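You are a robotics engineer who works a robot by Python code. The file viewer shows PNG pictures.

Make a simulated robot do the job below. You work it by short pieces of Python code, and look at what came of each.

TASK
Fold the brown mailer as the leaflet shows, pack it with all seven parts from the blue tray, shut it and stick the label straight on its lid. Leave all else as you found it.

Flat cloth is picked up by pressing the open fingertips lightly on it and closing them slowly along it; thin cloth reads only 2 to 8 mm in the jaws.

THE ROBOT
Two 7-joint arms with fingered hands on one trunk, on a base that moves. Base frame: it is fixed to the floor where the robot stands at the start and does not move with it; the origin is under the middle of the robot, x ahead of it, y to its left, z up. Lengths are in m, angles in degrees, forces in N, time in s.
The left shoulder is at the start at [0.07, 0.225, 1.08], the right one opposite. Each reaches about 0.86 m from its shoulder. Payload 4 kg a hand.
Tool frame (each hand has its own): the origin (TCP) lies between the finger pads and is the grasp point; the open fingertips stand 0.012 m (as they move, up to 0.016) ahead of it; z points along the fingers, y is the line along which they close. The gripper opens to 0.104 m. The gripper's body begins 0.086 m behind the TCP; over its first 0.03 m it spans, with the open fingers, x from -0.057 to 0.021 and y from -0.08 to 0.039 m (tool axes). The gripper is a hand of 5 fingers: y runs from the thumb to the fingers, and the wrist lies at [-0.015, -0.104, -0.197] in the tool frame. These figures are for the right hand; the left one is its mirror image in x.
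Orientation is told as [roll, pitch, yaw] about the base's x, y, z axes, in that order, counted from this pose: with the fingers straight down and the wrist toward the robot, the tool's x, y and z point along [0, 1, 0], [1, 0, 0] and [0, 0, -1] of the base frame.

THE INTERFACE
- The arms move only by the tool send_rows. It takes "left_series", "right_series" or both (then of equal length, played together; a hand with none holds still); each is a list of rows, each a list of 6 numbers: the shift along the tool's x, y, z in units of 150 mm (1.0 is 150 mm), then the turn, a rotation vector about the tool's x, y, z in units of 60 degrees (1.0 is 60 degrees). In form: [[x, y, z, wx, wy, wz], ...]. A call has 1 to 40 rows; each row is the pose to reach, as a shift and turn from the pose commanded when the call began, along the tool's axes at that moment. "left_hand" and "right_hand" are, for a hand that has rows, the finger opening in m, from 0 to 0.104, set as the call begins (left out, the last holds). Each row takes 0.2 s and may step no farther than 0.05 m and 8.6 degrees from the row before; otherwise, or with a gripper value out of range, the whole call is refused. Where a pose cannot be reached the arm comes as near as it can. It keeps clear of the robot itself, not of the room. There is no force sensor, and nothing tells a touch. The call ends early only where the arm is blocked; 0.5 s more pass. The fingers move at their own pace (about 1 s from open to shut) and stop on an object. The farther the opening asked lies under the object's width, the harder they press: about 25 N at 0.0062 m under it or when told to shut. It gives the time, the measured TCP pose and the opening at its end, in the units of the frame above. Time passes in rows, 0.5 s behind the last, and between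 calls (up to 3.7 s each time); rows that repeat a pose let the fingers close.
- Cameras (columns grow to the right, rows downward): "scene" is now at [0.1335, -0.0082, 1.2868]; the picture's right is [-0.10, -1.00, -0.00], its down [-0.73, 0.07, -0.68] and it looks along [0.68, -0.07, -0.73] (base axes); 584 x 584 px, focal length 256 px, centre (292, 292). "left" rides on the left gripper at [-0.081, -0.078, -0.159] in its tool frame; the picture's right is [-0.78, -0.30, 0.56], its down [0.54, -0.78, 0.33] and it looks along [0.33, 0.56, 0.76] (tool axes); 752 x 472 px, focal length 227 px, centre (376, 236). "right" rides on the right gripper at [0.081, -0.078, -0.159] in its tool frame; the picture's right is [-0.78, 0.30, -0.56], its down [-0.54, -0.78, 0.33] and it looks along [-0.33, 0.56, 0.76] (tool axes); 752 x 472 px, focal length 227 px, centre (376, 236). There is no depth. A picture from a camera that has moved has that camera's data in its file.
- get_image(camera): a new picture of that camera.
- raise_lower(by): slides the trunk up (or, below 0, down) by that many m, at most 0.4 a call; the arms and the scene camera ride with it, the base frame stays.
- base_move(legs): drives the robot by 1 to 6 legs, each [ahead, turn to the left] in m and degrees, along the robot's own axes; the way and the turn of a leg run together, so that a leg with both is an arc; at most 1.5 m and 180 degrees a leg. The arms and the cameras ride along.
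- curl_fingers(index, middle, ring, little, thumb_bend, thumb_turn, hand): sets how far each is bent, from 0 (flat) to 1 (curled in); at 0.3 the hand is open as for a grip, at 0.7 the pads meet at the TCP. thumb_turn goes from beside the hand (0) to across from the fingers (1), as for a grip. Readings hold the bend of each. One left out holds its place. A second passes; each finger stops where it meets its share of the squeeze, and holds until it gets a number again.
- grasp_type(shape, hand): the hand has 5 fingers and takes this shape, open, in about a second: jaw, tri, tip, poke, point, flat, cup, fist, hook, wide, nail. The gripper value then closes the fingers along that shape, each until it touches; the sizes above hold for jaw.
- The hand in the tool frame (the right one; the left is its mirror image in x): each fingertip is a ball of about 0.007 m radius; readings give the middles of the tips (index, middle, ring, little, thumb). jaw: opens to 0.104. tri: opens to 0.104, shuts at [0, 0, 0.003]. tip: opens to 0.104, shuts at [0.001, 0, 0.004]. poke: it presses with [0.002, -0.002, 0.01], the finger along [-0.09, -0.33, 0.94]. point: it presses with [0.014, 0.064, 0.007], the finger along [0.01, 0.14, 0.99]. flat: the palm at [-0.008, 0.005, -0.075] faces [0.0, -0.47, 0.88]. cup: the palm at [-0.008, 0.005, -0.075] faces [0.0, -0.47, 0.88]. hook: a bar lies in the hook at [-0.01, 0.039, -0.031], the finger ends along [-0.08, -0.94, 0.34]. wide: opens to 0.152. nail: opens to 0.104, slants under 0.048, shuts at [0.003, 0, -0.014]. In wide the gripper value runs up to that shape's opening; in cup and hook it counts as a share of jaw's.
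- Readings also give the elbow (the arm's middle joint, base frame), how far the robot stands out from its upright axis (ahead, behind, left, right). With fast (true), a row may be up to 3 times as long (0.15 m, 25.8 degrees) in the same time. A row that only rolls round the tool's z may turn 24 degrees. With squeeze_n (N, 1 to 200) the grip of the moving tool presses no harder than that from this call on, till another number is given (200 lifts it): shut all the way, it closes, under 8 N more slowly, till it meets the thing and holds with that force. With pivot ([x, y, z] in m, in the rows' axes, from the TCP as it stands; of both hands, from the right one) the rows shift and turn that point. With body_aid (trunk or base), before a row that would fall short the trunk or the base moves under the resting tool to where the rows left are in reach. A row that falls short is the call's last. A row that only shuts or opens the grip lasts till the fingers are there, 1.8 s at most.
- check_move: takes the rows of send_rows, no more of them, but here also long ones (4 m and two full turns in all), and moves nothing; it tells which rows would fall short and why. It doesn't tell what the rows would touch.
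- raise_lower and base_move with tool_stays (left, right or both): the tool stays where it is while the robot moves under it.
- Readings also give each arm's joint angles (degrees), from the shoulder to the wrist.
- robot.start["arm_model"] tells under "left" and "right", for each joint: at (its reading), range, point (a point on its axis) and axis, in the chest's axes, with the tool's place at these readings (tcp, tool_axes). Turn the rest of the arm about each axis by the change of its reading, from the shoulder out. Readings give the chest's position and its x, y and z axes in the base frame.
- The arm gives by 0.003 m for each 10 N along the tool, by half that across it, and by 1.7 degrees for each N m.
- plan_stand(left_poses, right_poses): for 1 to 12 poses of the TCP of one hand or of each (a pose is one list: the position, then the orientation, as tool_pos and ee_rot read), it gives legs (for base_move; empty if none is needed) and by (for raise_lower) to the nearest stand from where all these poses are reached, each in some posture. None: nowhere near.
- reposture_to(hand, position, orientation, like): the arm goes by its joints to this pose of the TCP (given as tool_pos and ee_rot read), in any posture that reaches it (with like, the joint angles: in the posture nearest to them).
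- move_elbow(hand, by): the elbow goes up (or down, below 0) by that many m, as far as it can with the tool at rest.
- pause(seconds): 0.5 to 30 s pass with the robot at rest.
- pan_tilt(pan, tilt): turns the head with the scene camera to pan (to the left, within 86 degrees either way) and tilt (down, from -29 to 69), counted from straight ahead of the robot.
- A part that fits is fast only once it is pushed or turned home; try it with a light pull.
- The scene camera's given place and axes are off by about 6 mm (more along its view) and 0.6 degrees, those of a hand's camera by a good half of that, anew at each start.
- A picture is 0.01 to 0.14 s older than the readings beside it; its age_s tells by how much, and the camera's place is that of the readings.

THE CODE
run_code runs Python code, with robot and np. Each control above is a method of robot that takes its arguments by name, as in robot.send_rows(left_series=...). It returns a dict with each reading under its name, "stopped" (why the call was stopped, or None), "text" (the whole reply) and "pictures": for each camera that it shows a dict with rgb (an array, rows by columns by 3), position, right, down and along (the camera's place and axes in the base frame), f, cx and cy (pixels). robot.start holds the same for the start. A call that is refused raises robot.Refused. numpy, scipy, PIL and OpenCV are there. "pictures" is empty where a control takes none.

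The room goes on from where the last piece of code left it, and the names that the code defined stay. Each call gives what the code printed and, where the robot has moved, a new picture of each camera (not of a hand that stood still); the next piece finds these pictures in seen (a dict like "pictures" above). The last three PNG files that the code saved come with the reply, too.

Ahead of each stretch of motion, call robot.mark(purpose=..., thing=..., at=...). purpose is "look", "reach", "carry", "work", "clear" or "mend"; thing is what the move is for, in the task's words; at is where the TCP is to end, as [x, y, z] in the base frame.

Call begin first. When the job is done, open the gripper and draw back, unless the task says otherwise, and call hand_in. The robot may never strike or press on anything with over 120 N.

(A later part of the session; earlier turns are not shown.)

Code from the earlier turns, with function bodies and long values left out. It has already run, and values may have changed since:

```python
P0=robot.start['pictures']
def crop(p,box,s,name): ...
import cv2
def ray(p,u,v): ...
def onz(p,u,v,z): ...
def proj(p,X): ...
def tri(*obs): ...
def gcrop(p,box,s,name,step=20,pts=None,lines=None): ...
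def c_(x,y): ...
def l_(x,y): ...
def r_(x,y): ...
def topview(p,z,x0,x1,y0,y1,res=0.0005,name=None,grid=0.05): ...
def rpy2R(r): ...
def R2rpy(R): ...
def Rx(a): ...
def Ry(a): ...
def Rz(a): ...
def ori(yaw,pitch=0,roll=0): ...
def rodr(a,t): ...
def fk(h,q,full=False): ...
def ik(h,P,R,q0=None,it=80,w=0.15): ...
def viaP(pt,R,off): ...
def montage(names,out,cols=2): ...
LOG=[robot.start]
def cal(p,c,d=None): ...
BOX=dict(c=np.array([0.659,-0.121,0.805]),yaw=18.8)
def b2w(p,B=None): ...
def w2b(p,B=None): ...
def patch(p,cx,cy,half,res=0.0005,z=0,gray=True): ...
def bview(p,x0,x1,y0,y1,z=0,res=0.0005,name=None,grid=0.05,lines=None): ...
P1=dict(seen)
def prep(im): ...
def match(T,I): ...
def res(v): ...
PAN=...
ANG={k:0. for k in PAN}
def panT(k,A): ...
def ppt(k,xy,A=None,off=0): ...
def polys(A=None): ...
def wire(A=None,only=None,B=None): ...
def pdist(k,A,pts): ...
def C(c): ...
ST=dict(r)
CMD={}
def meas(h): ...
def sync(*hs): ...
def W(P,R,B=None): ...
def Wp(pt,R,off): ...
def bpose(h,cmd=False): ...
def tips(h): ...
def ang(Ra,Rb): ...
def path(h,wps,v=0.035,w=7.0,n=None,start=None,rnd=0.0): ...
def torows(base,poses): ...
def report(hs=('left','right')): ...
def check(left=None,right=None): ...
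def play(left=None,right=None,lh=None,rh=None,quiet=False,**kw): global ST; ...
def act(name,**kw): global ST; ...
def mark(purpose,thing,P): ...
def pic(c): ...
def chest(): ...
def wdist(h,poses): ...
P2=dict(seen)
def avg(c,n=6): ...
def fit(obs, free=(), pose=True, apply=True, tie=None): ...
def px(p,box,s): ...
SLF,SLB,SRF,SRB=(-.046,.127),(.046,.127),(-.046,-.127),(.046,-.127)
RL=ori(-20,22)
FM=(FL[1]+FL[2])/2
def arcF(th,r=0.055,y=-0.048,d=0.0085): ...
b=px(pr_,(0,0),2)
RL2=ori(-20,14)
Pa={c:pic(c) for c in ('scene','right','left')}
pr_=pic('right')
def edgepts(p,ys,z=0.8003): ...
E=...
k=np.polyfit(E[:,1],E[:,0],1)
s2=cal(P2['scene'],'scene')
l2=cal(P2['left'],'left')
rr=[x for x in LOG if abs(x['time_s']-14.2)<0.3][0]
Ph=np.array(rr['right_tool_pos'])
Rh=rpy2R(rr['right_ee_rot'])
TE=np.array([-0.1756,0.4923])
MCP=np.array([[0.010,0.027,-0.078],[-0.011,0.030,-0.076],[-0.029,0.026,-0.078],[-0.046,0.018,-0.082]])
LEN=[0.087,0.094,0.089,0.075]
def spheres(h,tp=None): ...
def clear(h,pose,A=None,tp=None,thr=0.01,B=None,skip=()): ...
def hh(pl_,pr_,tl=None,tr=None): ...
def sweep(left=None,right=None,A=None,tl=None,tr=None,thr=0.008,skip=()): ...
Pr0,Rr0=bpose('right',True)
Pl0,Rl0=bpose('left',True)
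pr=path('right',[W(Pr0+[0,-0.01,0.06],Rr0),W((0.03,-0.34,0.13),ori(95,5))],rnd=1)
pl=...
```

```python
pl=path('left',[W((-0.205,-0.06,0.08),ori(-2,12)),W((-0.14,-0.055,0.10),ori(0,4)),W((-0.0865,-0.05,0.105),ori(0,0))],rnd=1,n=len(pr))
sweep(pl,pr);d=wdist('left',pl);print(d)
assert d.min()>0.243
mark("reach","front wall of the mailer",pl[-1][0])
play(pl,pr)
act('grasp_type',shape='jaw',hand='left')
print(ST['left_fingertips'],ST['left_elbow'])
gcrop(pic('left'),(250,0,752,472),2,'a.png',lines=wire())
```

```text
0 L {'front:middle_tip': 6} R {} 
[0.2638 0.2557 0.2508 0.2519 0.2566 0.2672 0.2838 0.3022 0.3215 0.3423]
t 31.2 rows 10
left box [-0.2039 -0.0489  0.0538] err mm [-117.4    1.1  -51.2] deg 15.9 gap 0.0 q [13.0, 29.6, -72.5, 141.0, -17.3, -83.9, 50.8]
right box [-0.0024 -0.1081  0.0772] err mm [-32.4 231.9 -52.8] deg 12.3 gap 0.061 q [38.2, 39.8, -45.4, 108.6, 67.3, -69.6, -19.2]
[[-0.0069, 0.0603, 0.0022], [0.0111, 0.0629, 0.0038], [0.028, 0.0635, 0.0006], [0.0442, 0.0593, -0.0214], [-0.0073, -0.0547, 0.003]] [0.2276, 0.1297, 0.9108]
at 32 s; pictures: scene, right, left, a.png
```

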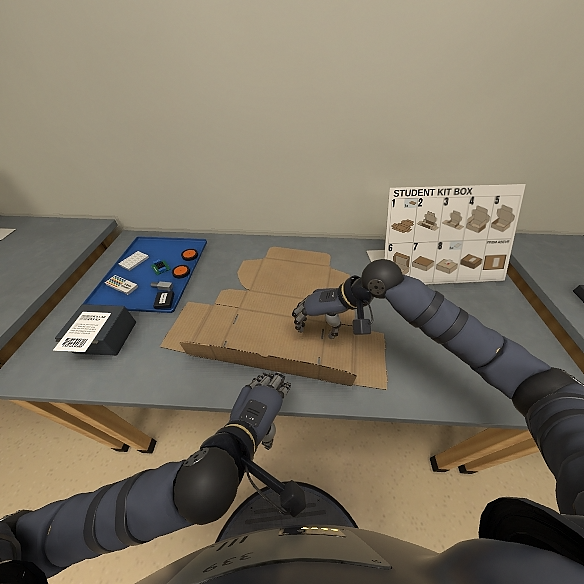

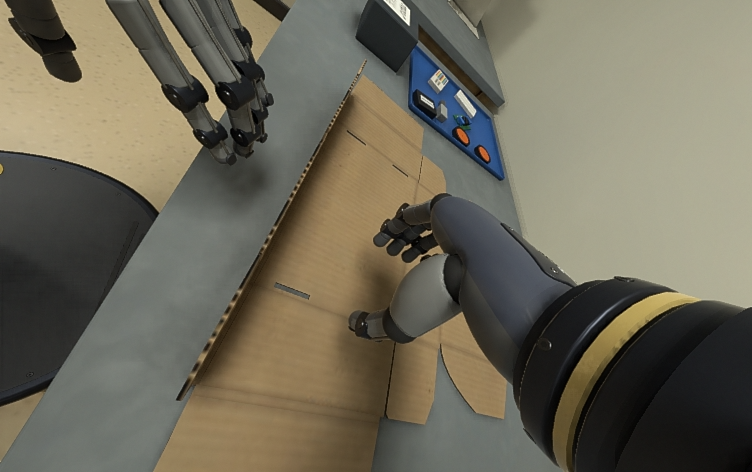

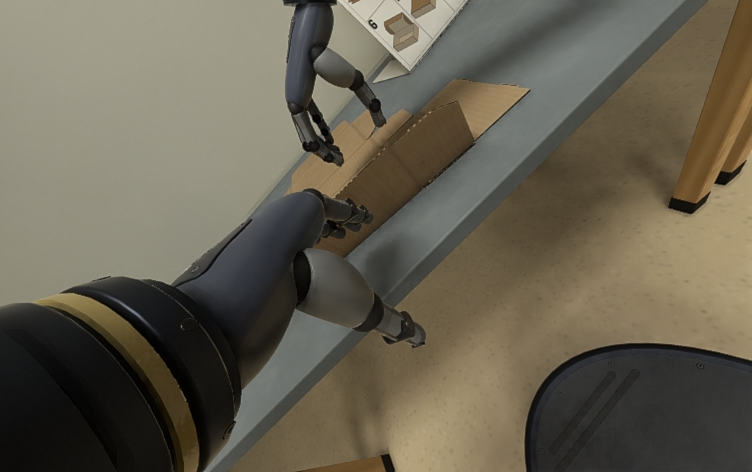

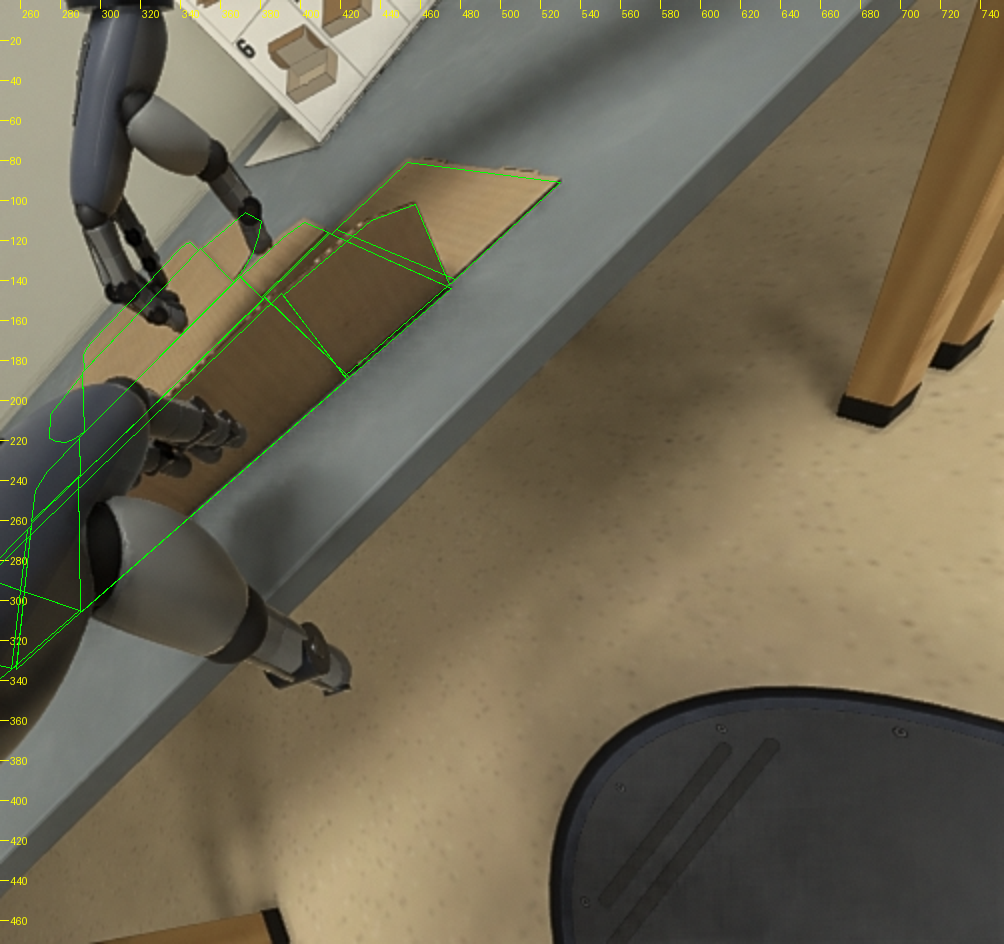

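```python
print(LOG[-2]['text']);print(LOG[-2].keys())
```

```text
time_s: 31.2
left_tool_pos: [0.4968, -0.1587, 0.8541]
left_ee_rot: [-0.1, -12.7, -7.4]
left_finger_gap: 0.0
left_shape: flat
left_bend: [0.01, 0.0, 0.01, 0.0, 0.7, 0.0]
left_fingertips: [[-0.0115, 0.0932, -0.0213], [0.0111, 0.1081, -0.0207], [0.0312, 0.0948, -0.0201], [0.0558, 0.0744, -0.0363], [-0.0402, 0.0562, -0.0469]]
left_joint angles: [13.0, 29.6, -72.5, 141.0, -17.3, -83.9, 50.8]
left_elbow: [0.2257, 0.1322, 0.913]
left hand out of reach, approached as far as the arm can: row 3 (row 3: the arm would meet the robot's body; short by 0.007 m and 2.0 degrees)
right_tool_pos: [0.7004, -0.2104, 0.8775]
right_ee_rot: [-0.1, -0.6, 85.6]
right_finger_gap: 0.061
right_shape: jaw
right_bend: [0.47, 0.47, 0.47, 0.47, 0.46, 0.99]
right_fingertips: [[0.0059, 0.0375, 0.0031], [-0.0115, 0.0379, 0.0038], [-0.0266, 0.0381, 0.0002], [-0.0415, 0.0369, -0.01], [0.0002, -0.039, 0.0029]]
right_joint angles: [38.2, 39.8, -45.4, 108.6, 67.3, -69.6, -19.2]
right_elbow: [0.5745, -0.5902, 1.001]
left joints allow a turn about the tool's z of: [290.0, 0.0]
right joints allow a turn about the tool's z of: [110.0, -170.0]
trunk travel left (down, up): [-0.695, 0.245]
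robot x, y, heading: [0.2118, -0.2619, 18.3]
stands out: [0.55, 0.27, 0.443, 0.505]
chest position: [0.2084, -0.2633, 1.2]
chest axes: [[0.9483, 0.3175, -0.0002], [-0.3175, 0.9483, -0.0007], [0.0, 0.0007, 1.0]]
head pan, tilt: [-5.5, 47.0]
dict_keys(['stopped', 'text', 'time_s', 'left_tool_pos', 'left_ee_rot', 'left_finger_gap', 'left_shape', 'left_bend', 'left_fingertips', 'left_joint angles', 'left_elbow', 'left hand out of reach, approached as far as the arm can', 'right_tool_pos', 'right_ee_rot', 'right_finger_gap', 'right_shape', 'right_bend', 'right_fingertips', 'right_joint angles', 'right_elbow', "left joints allow a turn about the tool's z of", "right joints allow a turn about the tool's z of", 'trunk travel left (down, up)', 'robot x, y, heading', 'stands out', 'chest position', 'chest axes', 'head pan, tilt', 'pictures'])
at 32 s; pictures: none, as the robot has not moved
```

```python
sync()
def check(left=None,right=None,verbose=False):
    kw={}
    n=max(len(x) for x in (left,right) if x)
    for h,x in (('left',left),('right',right)):
        if x:
            x=x+[x[-1]]*(n-len(x));idx=np.unique(np.linspace(0,n-1,min(n,40)).round().astype(int))
            kw[h+'_series']=torows(CMD[h],[x[i] for i in idx])
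    t=robot.check_move(**kw)['text'];ok='every row is in reach' in t
    if verbose or not ok:print('CHECK',[l for l in t.split('\n') if 'fingertips' not in l])
    return ok
def play(left=None,right=None,lh=None,rh=None,quiet=False,nocheck=False,**kw):
    global ST
    if not nocheck and not check(left,right): raise RuntimeError('not in reach')
    S_={h:list(x) for h,x in (('left',left),('right',right)) if x}
    n=max(len(x) for x in S_.values())
    for h in S_:S_[h]+= [S_[h][-1]]*(n-len(S_[h]))
    for i in range(0,n,40):
        a=dict(kw)
        for h,g in (('left',lh),('right',rh)):
            if h in S_:
                a[h+'_series']=torows(CMD[h],S_[h][i:i+40])
                if g is not None and i==0:a[h+'_hand']=g
        r=robot.send_rows(**a);ST={**ST,**r};LOG.append(r)
        old=dict(CMD)
        for h in S_:CMD[h]=S_[h][i:i+40][-1]
        short=[k+': '+str(r[k]) for k in r if 'out of reach' in k]
        if r['stopped'] or short:
            print('STOPPED',r['stopped'],short);report(S_);sync(*[h for h in S_ if np.linalg.norm(S_[h][-1][0]-S_[h][0][0])>1e-6 or np.linalg.norm(old[h][0]-S_[h][0][0])>1e-6]);raise RuntimeError('stopped')
    if not quiet: print('t',r['time_s'],'rows',n);report(S_)
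    return r
pr=path('right',[W((0.03,-0.34,0.13),ori(95,5))])
pl=path('left',[W((-0.175,-0.05,0.09),ori(-8,10)),W((-0.15,-0.05,0.10),ori(-5,6)),W((-0.0865,-0.05,0.10),ori(0,0))],rnd=0.5,n=len(pr))
pl+=path('left',[W((-0.0865,-0.05,0.045),ori(0,0))],start=pl[-1],v=0.02)
sweep(pl,pr);print(wdist('left',pl))
mark("reach","front wall of the mailer",pl[-1][0])
play(pl,pr)
gcrop(pic('left'),(250,0,752,472),2,'a.png',lines=wire())
```

```text
[0.2512 0.2528 0.2626 0.2807 0.3007 0.3223 0.3445 0.3504 0.3571 0.3646]
t 34.6 rows 10
left box [-0.0849 -0.0493  0.0438] err mm [ 1.6  0.7 -1.2] deg 0.1 gap 0.0992 q [28.7, 14.2, -61.0, 118.0, 4.9, -93.5, 49.6]
right box [ 0.0303 -0.3383  0.128 ] err mm [ 0.3  1.7 -2. ] deg 0.3 gap 0.0608 q [25.7, 69.1, -24.9, 98.8, 109.5, -75.5, -64.9]
at 35 s; pictures: scene, right, left, a.png
```

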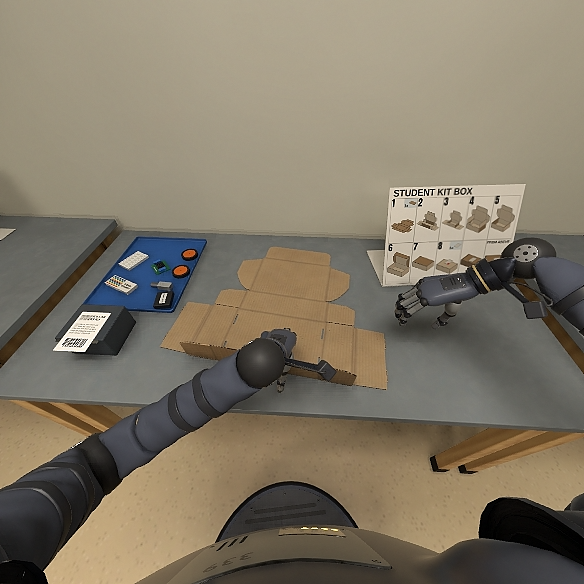

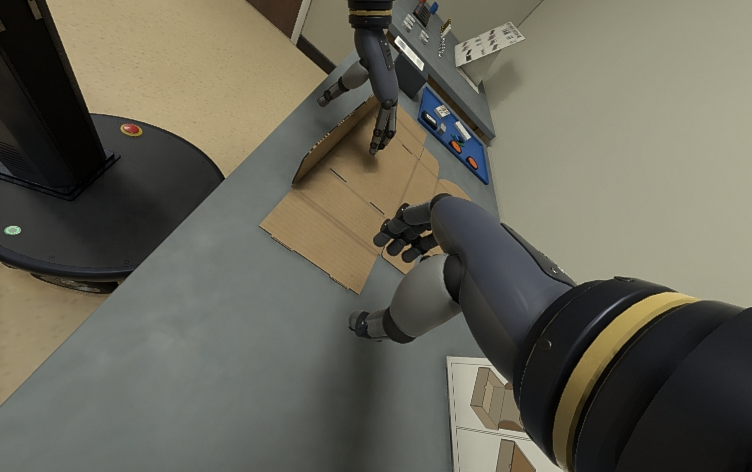

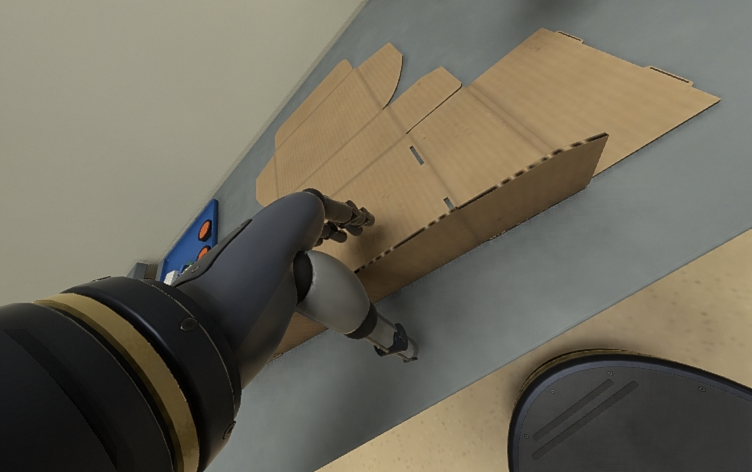

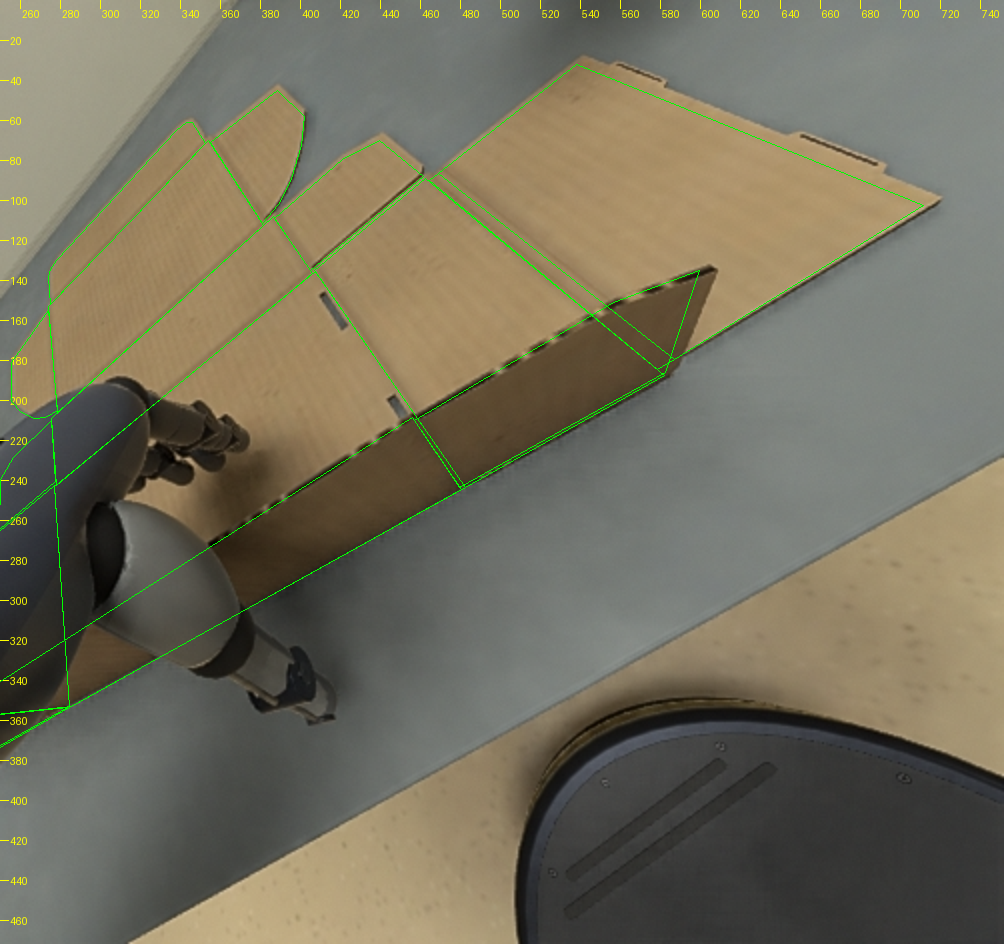

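```python
mark("carry","brown mailer",[0.4945,-0.184,0.845])
play([CMD['left']],lh=0.0,squeeze_n=15)
print(ST['left_fingertips'])
GP=bpose('left',True)
r=act('base_move',legs=[[-0.09,0]]);print(r['robot x, y, heading'],r['left_tool_pos'],r['left_ee_rot'],r['left_finger_gap']);sync()
r=act('grasp_type',shape='fist',hand='right');print(r['right_fingertips'],r['right_bend'])
```

```text
t 38.5 rows 1
left box [-0.0847 -0.0497  0.044 ] err mm [ 1.8  0.3 -1. ] deg 0.1 gap 0.001 q [28.7, 14.2, -61.0, 118.1, 4.9, -93.5, 49.5]
[[-0.0064, 0.0027, 0.0046], [0.0114, 0.0041, 0.0023], [0.0284, 0.0027, 0.0012], [0.0424, 0.0016, -0.0118], [0.0, -0.0111, 0.0031]]
[0.1267, -0.2933, 18.3] [0.5324, -0.1833, 0.8444] [-0.1, -0.1, 2.2] 0.0001
[[0.0066, -0.0057, -0.0534], [-0.0105, -0.0074, -0.0559], [-0.0251, -0.0104, -0.0569], [-0.0385, -0.0126, -0.0613], [0.0208, 0.0212, -0.019]] [0.97, 0.99, 0.96, 0.96, 0.87, 0.66]
at 42 s; pictures: scene, right, left
```

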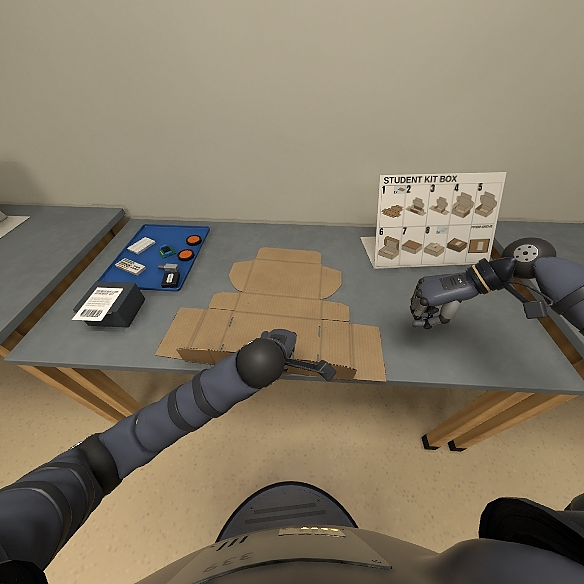

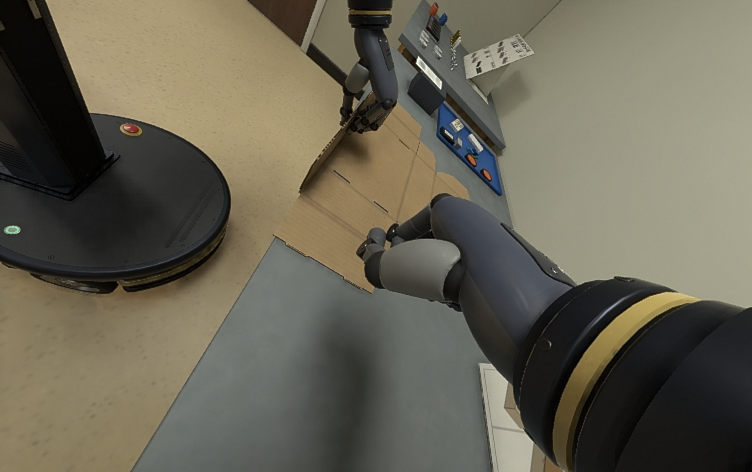

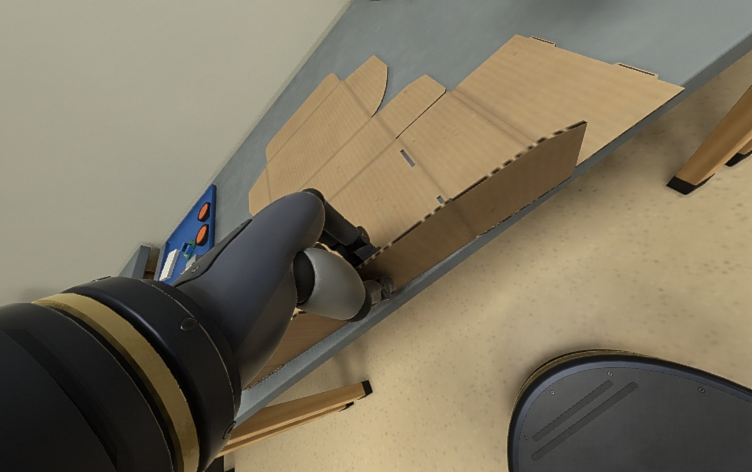

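```python
r=act('curl_fingers',hand='right',index=0.03,middle=0.03,ring=0.03,little=0.03,thumb_bend=1.0,thumb_turn=0.9);print(r['right_fingertips'],r['right_bend'])
pl_=pic('left');ps=pic('scene');pr_=pic('right')
gcrop(pl_,(240,20,700,270),3,'a.png');gcrop(ps,(150,235,400,390),5,'b.png',step=10)
```

```text
[[0.0069, -0.0021, -0.0473], [-0.0105, 0.0036, -0.0264], [-0.0257, 0.0001, -0.0285], [-0.041, -0.0045, -0.0384], [0.0188, 0.0314, -0.0273]] [0.93, 0.81, 0.8, 0.82, 1.0, 0.66]
at 43 s; pictures: scene, right, a.png, b.png
```

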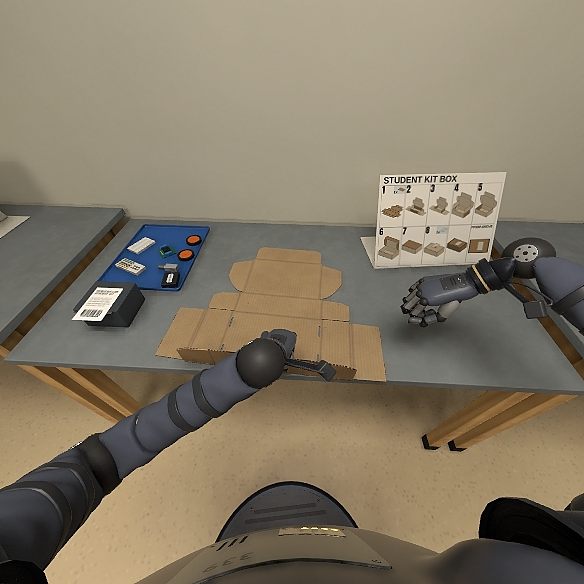

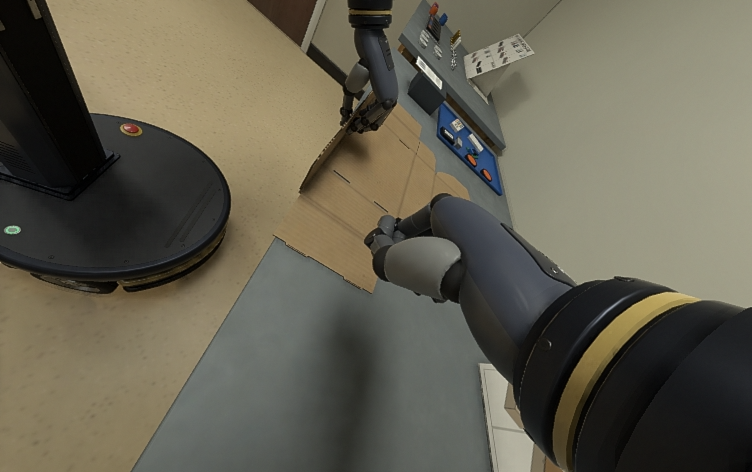

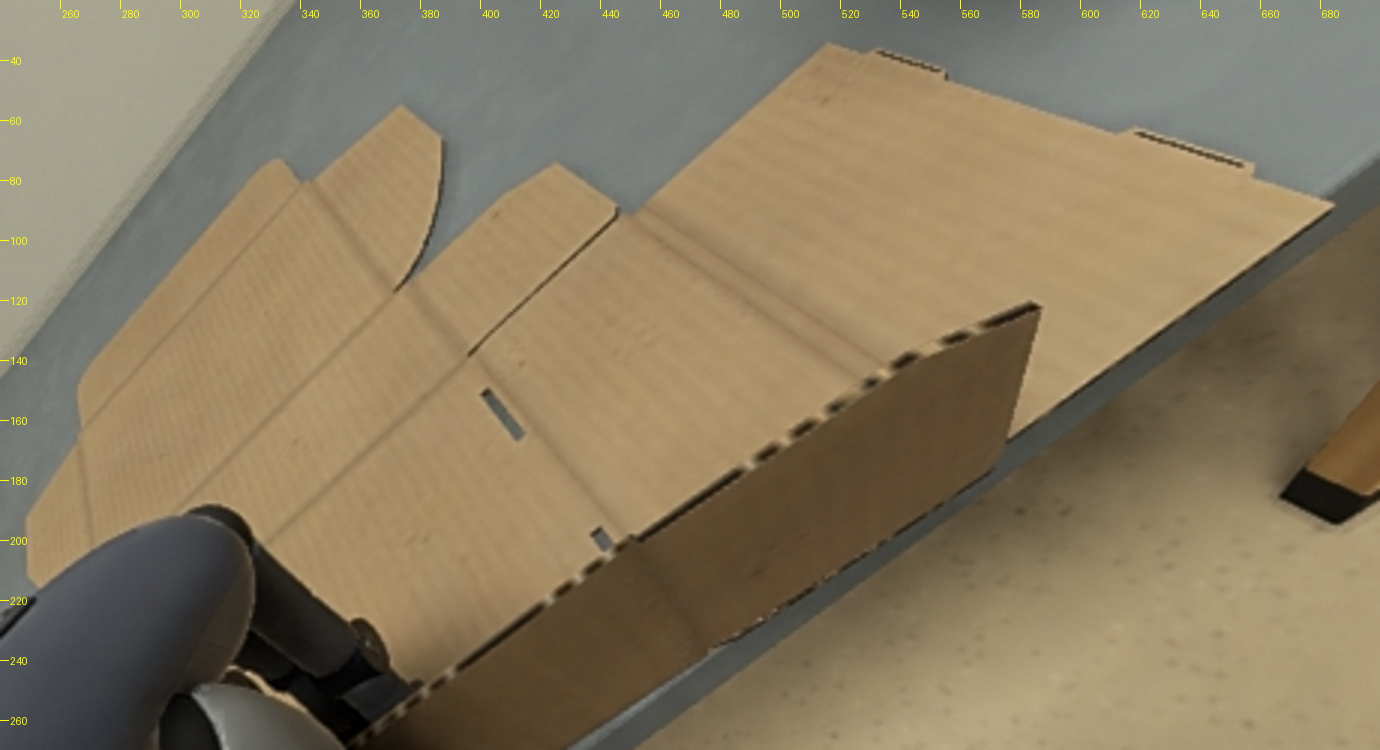

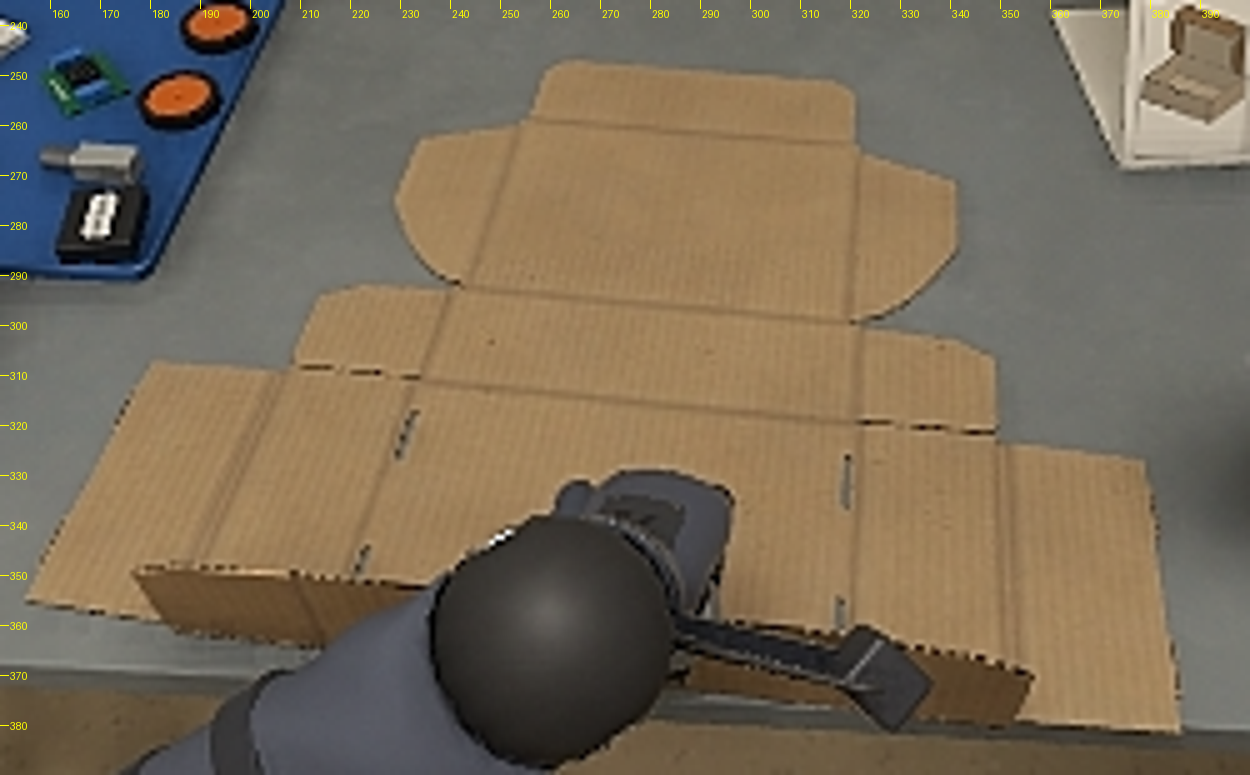

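```python
mark("reach","back wall of the mailer",CMD['right'][0])
r=act('curl_fingers',hand='right',index=0.03,middle=0.03,ring=0.03,little=0.03,thumb_bend=0.5,thumb_turn=0.9);print(r['right_fingertips'],r['right_bend'])
r=act('curl_fingers',hand='right',thumb_bend=1.0,thumb_turn=0.9);print(r['right_fingertips'],r['right_bend'])
a=px(pl_,(240,20),3);b=px(ps,(150,235),5)
BOX['c']=np.array([0.615,-0.125,0.8003]);BOX['yaw']=7
fit([a(503,414,'floor',SRB),a(1334,205,'innerR',(-.079,-.294)),a(829,43,'innerR',(.081,-.294)),a(402,105,'dustR',(.303,-.191)),b(406,435,'floor',SLB),b(847,482,'floor',SRB),b(25,601,'innerL',(-.079,.294)),b(152,361,'innerL',(.081,.294)),b(1181,731,'innerR',(-.079,-.294)),b(420,140,'dustL',(.303,.191)),a(630,540,'front',(-.163,-.13)),a(1036,304,'earFR',(-.146,-.211))],['front'])
print(bpose('left',True))
gcrop(pic('left'),(240,0,700,270),3,'a.png',lines=wire())
```

```text
[[0.0072, 0.0096, -0.0229], [-0.0105, 0.0401, -0.0041], [-0.0277, 0.0355, -0.0081], [-0.043, 0.0283, -0.0196], [0.0431, -0.0144, -0.0042]] [0.78, 0.48, 0.5, 0.59, 0.64, 0.71]
[[0.009, 0.0557, -0.0121], [-0.0097, 0.0796, -0.0062], [-0.0294, 0.0745, -0.0114], [-0.0491, 0.06, -0.0268], [0.0192, 0.0358, -0.0344]] [0.37, 0.18, 0.2, 0.26, 1.0, 0.49]
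c [ 0.6121 -0.1261  0.8003] yaw 6.4 {'front': 88.5} res [ 1.3  0.5 -0.6  0.4  0.6  1.3  0.4  1.2  0.6  0.4  0.4 -0.1  1.1 -0.4  0.8  0.6  0.1 -0.5  0.1 -0.   4.  -0.4 -0.6  0.2]
(array([-0.0856, -0.048 ,  0.0441]), array([[ 0.0736,  0.9973,  0.0016],
       [ 0.9973, -0.0736, -0.0019],
       [-0.0017,  0.0017, -1.    ]]))
at 46 s; pictures: scene, right, a.png
```

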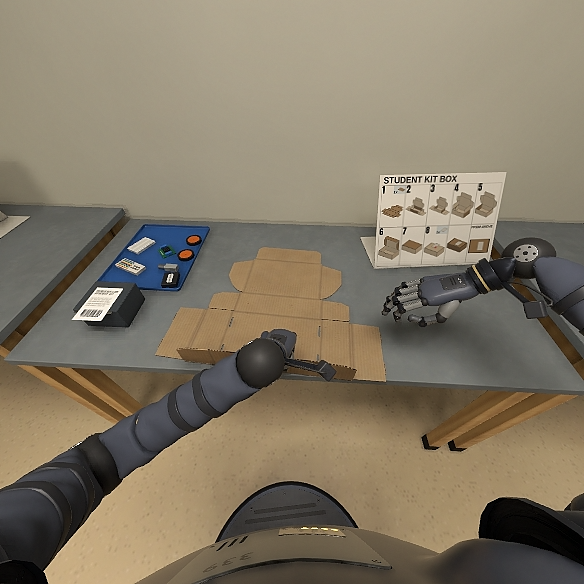

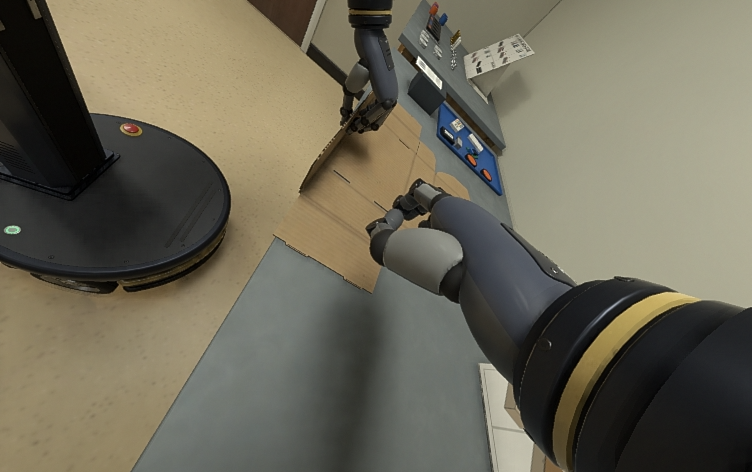

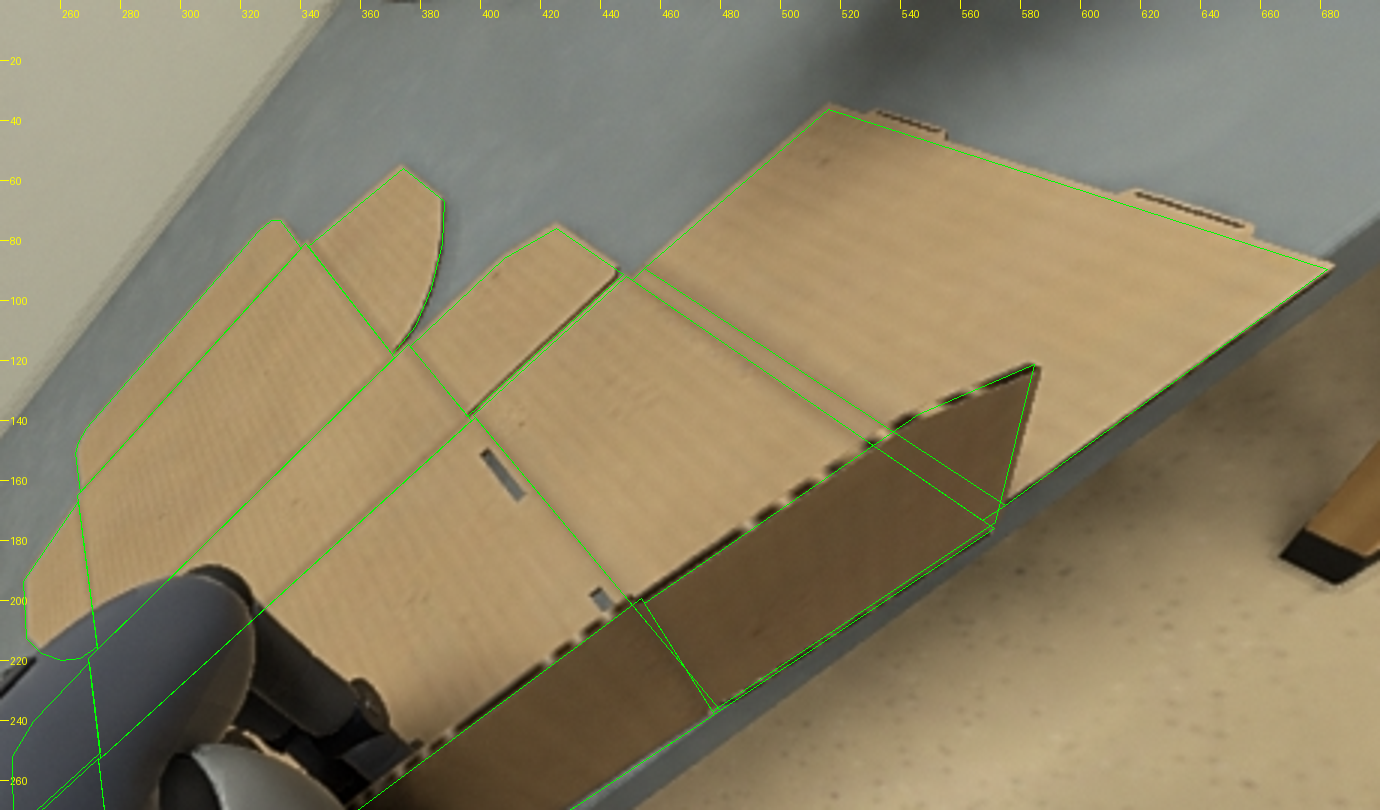

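```python
GP=bpose('left',True)
B1=dict(c=np.array([0.5722,-0.12,0.8003]),yaw=10.0);BOX.update(B1)
ax=np.array([0.87,-0.5,0]);ax/=np.linalg.norm(ax);pv=np.array([0.081,0.27,0])
def tilt(a): return rodr(ax,-np.radians(a))
print(tilt(10)@(GP[0]-pv)+pv, tilt(10)@(np.array([0.24,-0.19,0])-pv)+pv)
LG=lambda a:W(tilt(a)@(GP[0]-pv)+pv,tilt(a)@GP[1])
IT=np.array([0.011,0.091,-0.018])
pr=path('right',[Wp((0.175,-0.27,0.06),ori(78,5),IT)],v=0.03)
pl=path('left',[LG(0)],n=len(pr));pl+=path('left',[LG(11)],v=0.018,start=pl[-1])
print(wdist('right',pr));sweep(pl,pr,skip=('front',))
mark("work","brown mailer",pl[-1][0])
play(pl,pr)
print(ST['right_fingertips'],ST['right_bend'],tips('right'))
```

```text
[-0.079  -0.0366  0.1057] [ 0.2424 -0.1858  0.0555]
[0.4689 0.4909 0.5131 0.5357 0.5584 0.5814]
t 48.2 rows 10
left box [-0.08   -0.0361  0.1115] err mm [-1.9 -1.1 -0.2] deg 0.2 gap 0.0001 q [28.1, 15.2, -48.9, 129.6, 18.0, -103.7, 51.8]
right box [ 0.1667 -0.3584  0.0349] err mm [-0.5  1.   0.8] deg 0.2 gap 0.0476 q [44.6, 44.4, -33.6, 57.6, 93.9, -77.5, -76.7]
[[0.0102, 0.0891, -0.0183], [-0.0097, 0.1035, -0.0157], [-0.0324, 0.0934, -0.0212], [-0.0534, 0.0741, -0.0341], [0.0372, 0.0401, -0.0459]] [0.07, 0.03, 0.03, 0.03, 1.0, 0.06] [[ 0.1749 -0.2709  0.0606]
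 [ 0.1974 -0.2608  0.0592]
 [ 0.2174 -0.2758  0.0638]
 [ 0.2337 -0.3001  0.0751]
 [ 0.1378 -0.3153  0.084 ]]
at 48 s; pictures: scene, right, left
```

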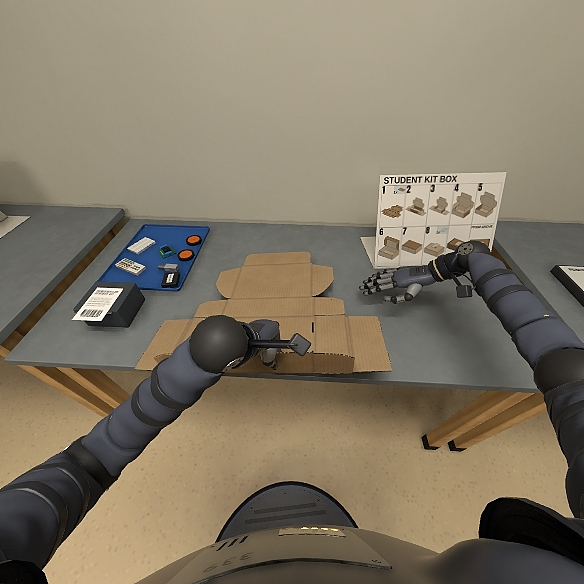

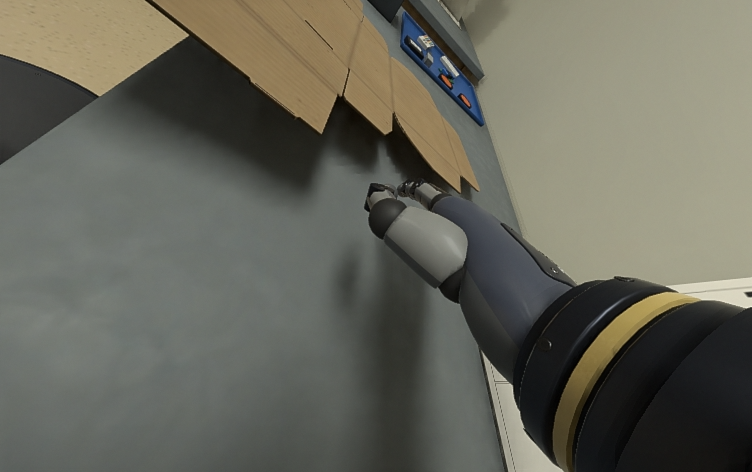

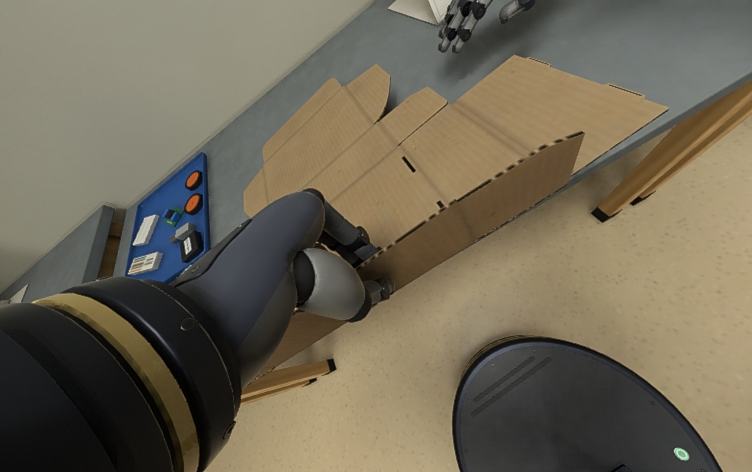

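```python
r=act('curl_fingers',hand='right',thumb_bend=0.9,thumb_turn=1.0);print(r['right_fingertips'],r['right_bend'])
pl_=pic('left');ps=pic('scene');pr_=pic('right')
gcrop(pl_,(300,0,540,150),5,'a.png',step=10);gcrop(pr_,(280,60,500,250),5,'b.png',step=10);gcrop(ps,(250,235,450,385),6,'c.png',step=10)
```

```text
[[0.0107, 0.0934, -0.0206], [-0.0097, 0.1035, -0.0157], [-0.0324, 0.0934, -0.0212], [-0.0534, 0.0741, -0.0341], [0.0477, 0.029, -0.0332]] [0.02, 0.03, 0.03, 0.03, 0.93, 0.3]
at 49 s; pictures: scene, right, a.png, b.png, c.png
```

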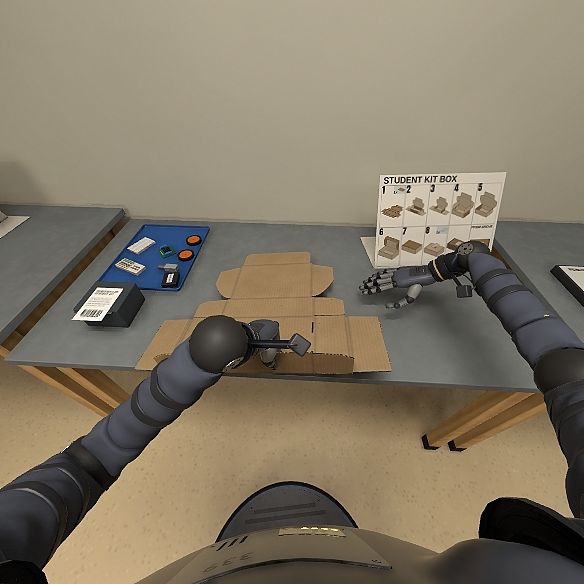

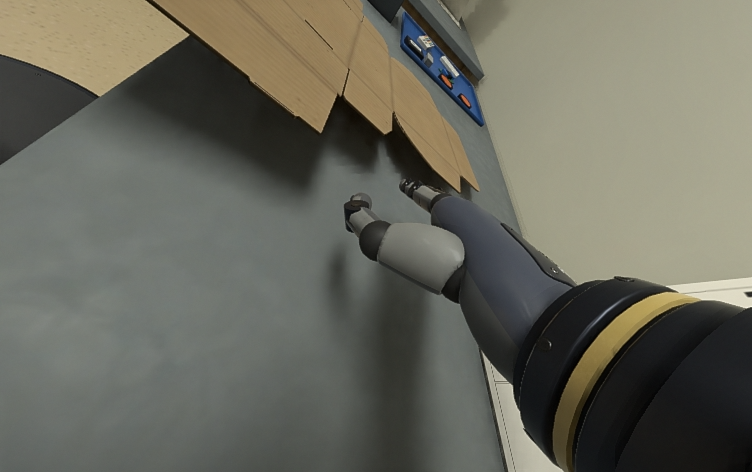

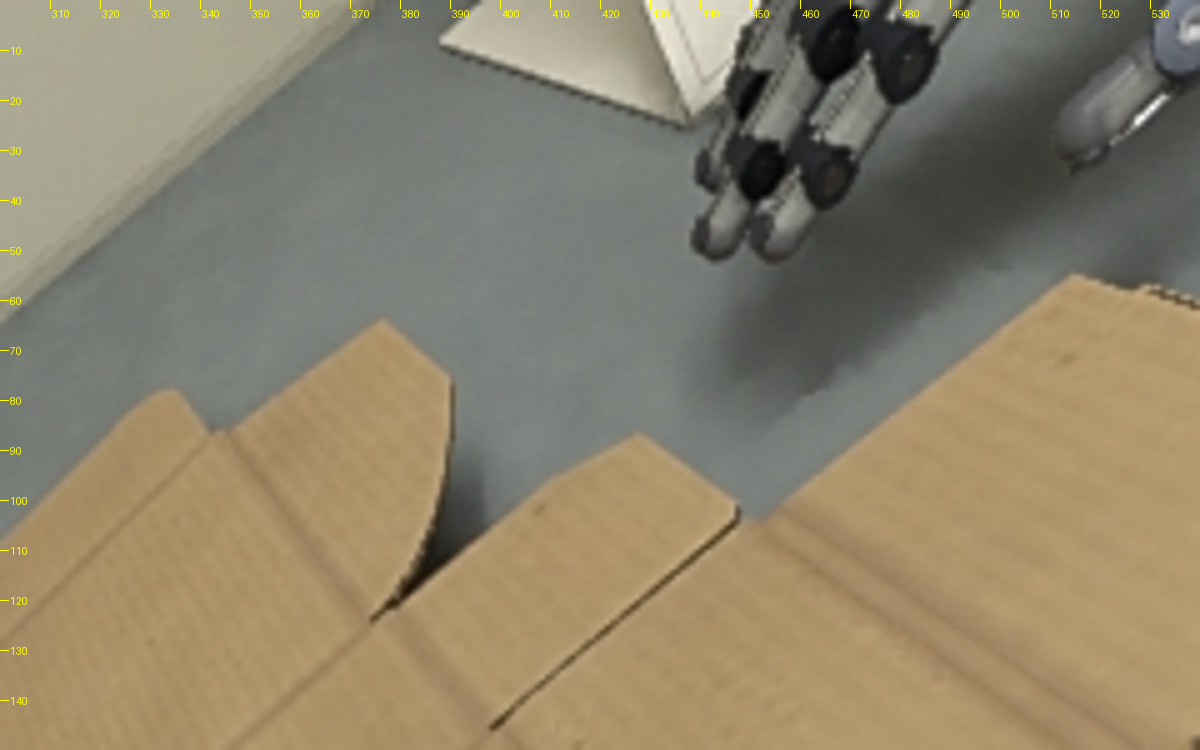

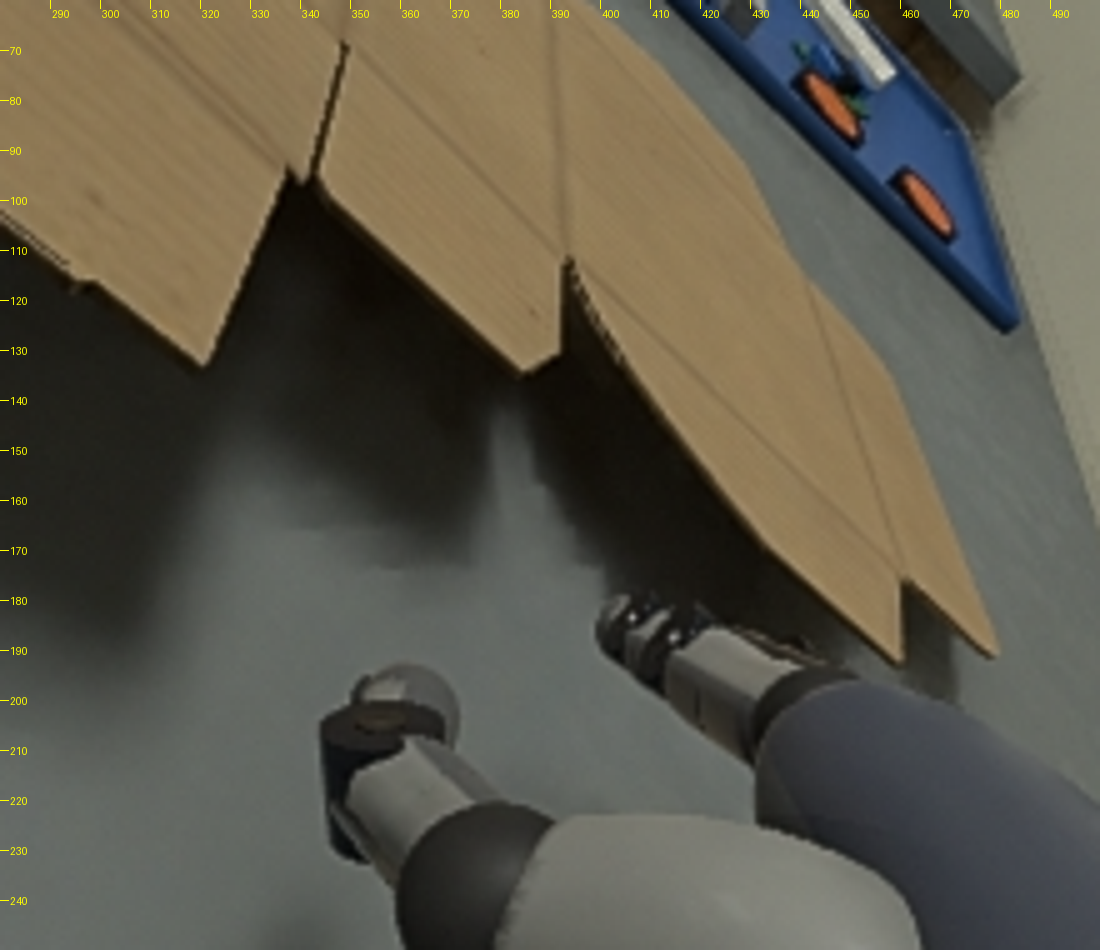

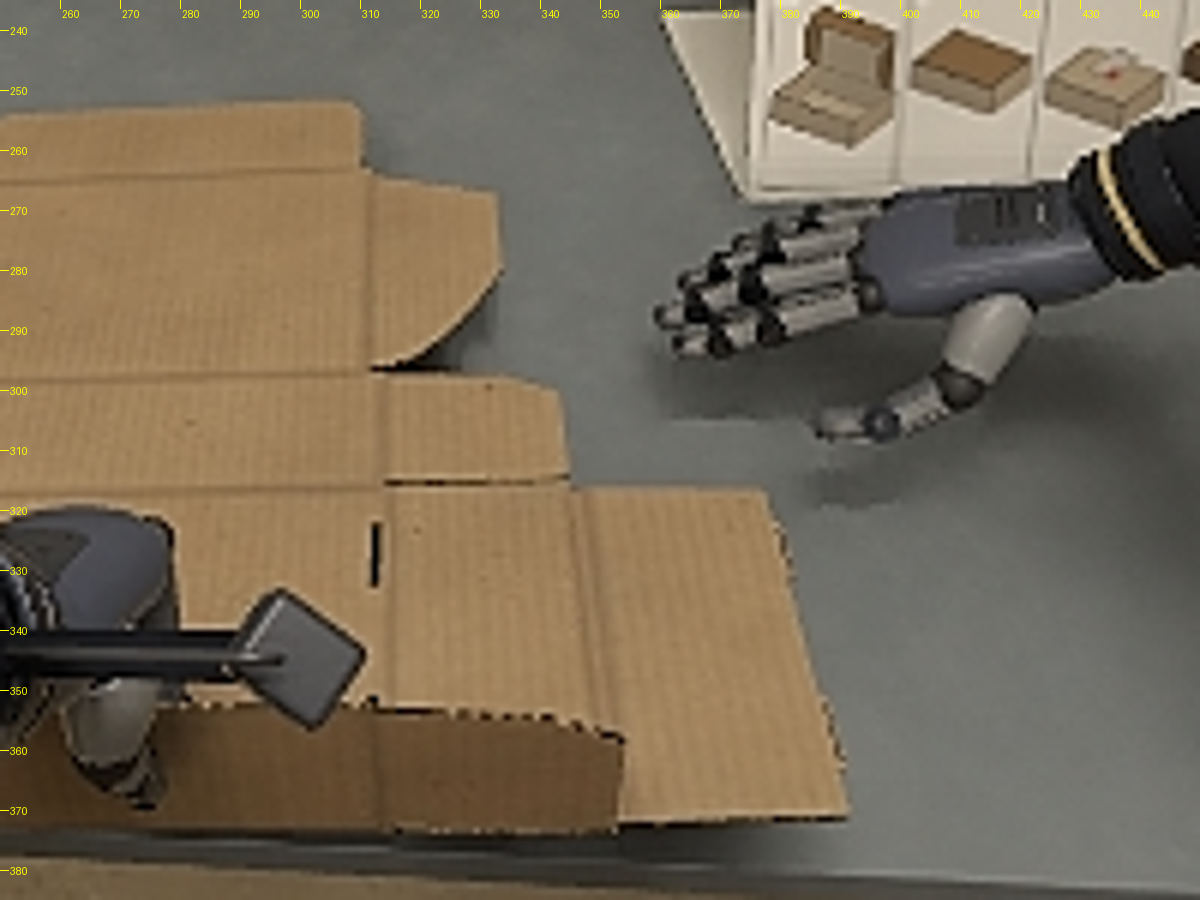

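```python
A_=lambda x,y:(pl_,300+x/5,y/5);B_=lambda x,y:(pr_,280+x/5,60+y/5);C_=lambda x,y:(ps,250+x/6,235+y/6)
for n,o in dict(dustFar=[A_(383,319),B_(901,664),C_(497,194)],dustNear=[A_(453,382),B_(762,543),C_(502,268)],notch=[A_(371,621),B_(568,259),C_(372,369)],ear=[A_(639,434),B_(523,375),C_(558,392)],inner=[A_(1073,274),B_(207,367),C_(765,490)],corner=[A_(491,728),B_(345,45),C_(386,483)]).items():
    X,e=tri(*o);print(n,w2b(X),e)
print(robot.get_image(camera='right')['text'][:600])
```

```text
dustFar [ 0.3014 -0.1867  0.0448] [0.0007, 0.0003, 0.0007]
dustNear [ 0.237  -0.1854  0.0496] [0.0009, 0.0008, 0.001]
notch [ 0.167  -0.1181  0.0463] [0.0007, 0.0001, 0.0007]
ear [ 0.1473 -0.2056  0.0588] [0.0011, 0.0007, 0.0016]
inner [ 0.0815 -0.2864  0.0753] [0.0008, 0.0013, 0.0016]
corner [ 0.0904 -0.1243  0.0552] [0.0009, 0.0005, 0.0011]
taken
at 49 s; pictures: none, as the robot has not moved
```

```python
IT=np.array([0.0107,0.0934,-0.0206])
pl=path('left',[LG(17.5)],v=0.015)
pr=path('right',[Wp((0.18,-0.235,0.04),ori(84,0),IT),Wp((0.18,-0.19,0.036),ori(85,0),IT),Wp((0.18,-0.115,0.036),ori(87,0),IT)],v=0.017,rnd=0.7)
print(len(pl),len(pr),wdist('right',pr),wdist('left',pl))
mark("reach","back wall of the mailer",pr[-1][0])
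play(pl,pr)
print(ST['right_fingertips'],ST['right_bend'],tips('right'))
```

```text
3 10 [0.5876 0.5937 0.5953 0.5941 0.5931 0.5924 0.5921 0.5921 0.5926 0.5936] [0.3089 0.3082 0.3085]
t 52.0 rows 10
left box [-0.071  -0.022   0.1509] err mm [-0.3  0.1  1. ] deg 0.5 gap 0.0001 q [30.7, 14.2, -39.4, 130.1, 28.7, -107.5, 51.2]
right box [ 0.185  -0.2089  0.0148] err mm [-0.8 -0.1 -0.6] deg 0.1 gap 0.0603 q [53.4, 27.6, -43.8, 52.0, 84.2, -75.4, -72.2]
[[0.0106, 0.0953, -0.0217], [-0.0097, 0.1035, -0.0157], [-0.0324, 0.0934, -0.0212], [-0.0534, 0.0741, -0.0341], [0.0453, 0.0283, -0.0302]] [0.0, 0.03, 0.03, 0.03, 0.9, 0.31] [[ 0.1793 -0.1132  0.0367]
 [ 0.2    -0.1061  0.0307]
 [ 0.2221 -0.1173  0.0362]
 [ 0.2421 -0.1377  0.049 ]
 [ 0.1412 -0.1784  0.045 ]]
at 52 s; pictures: scene, right, left
```

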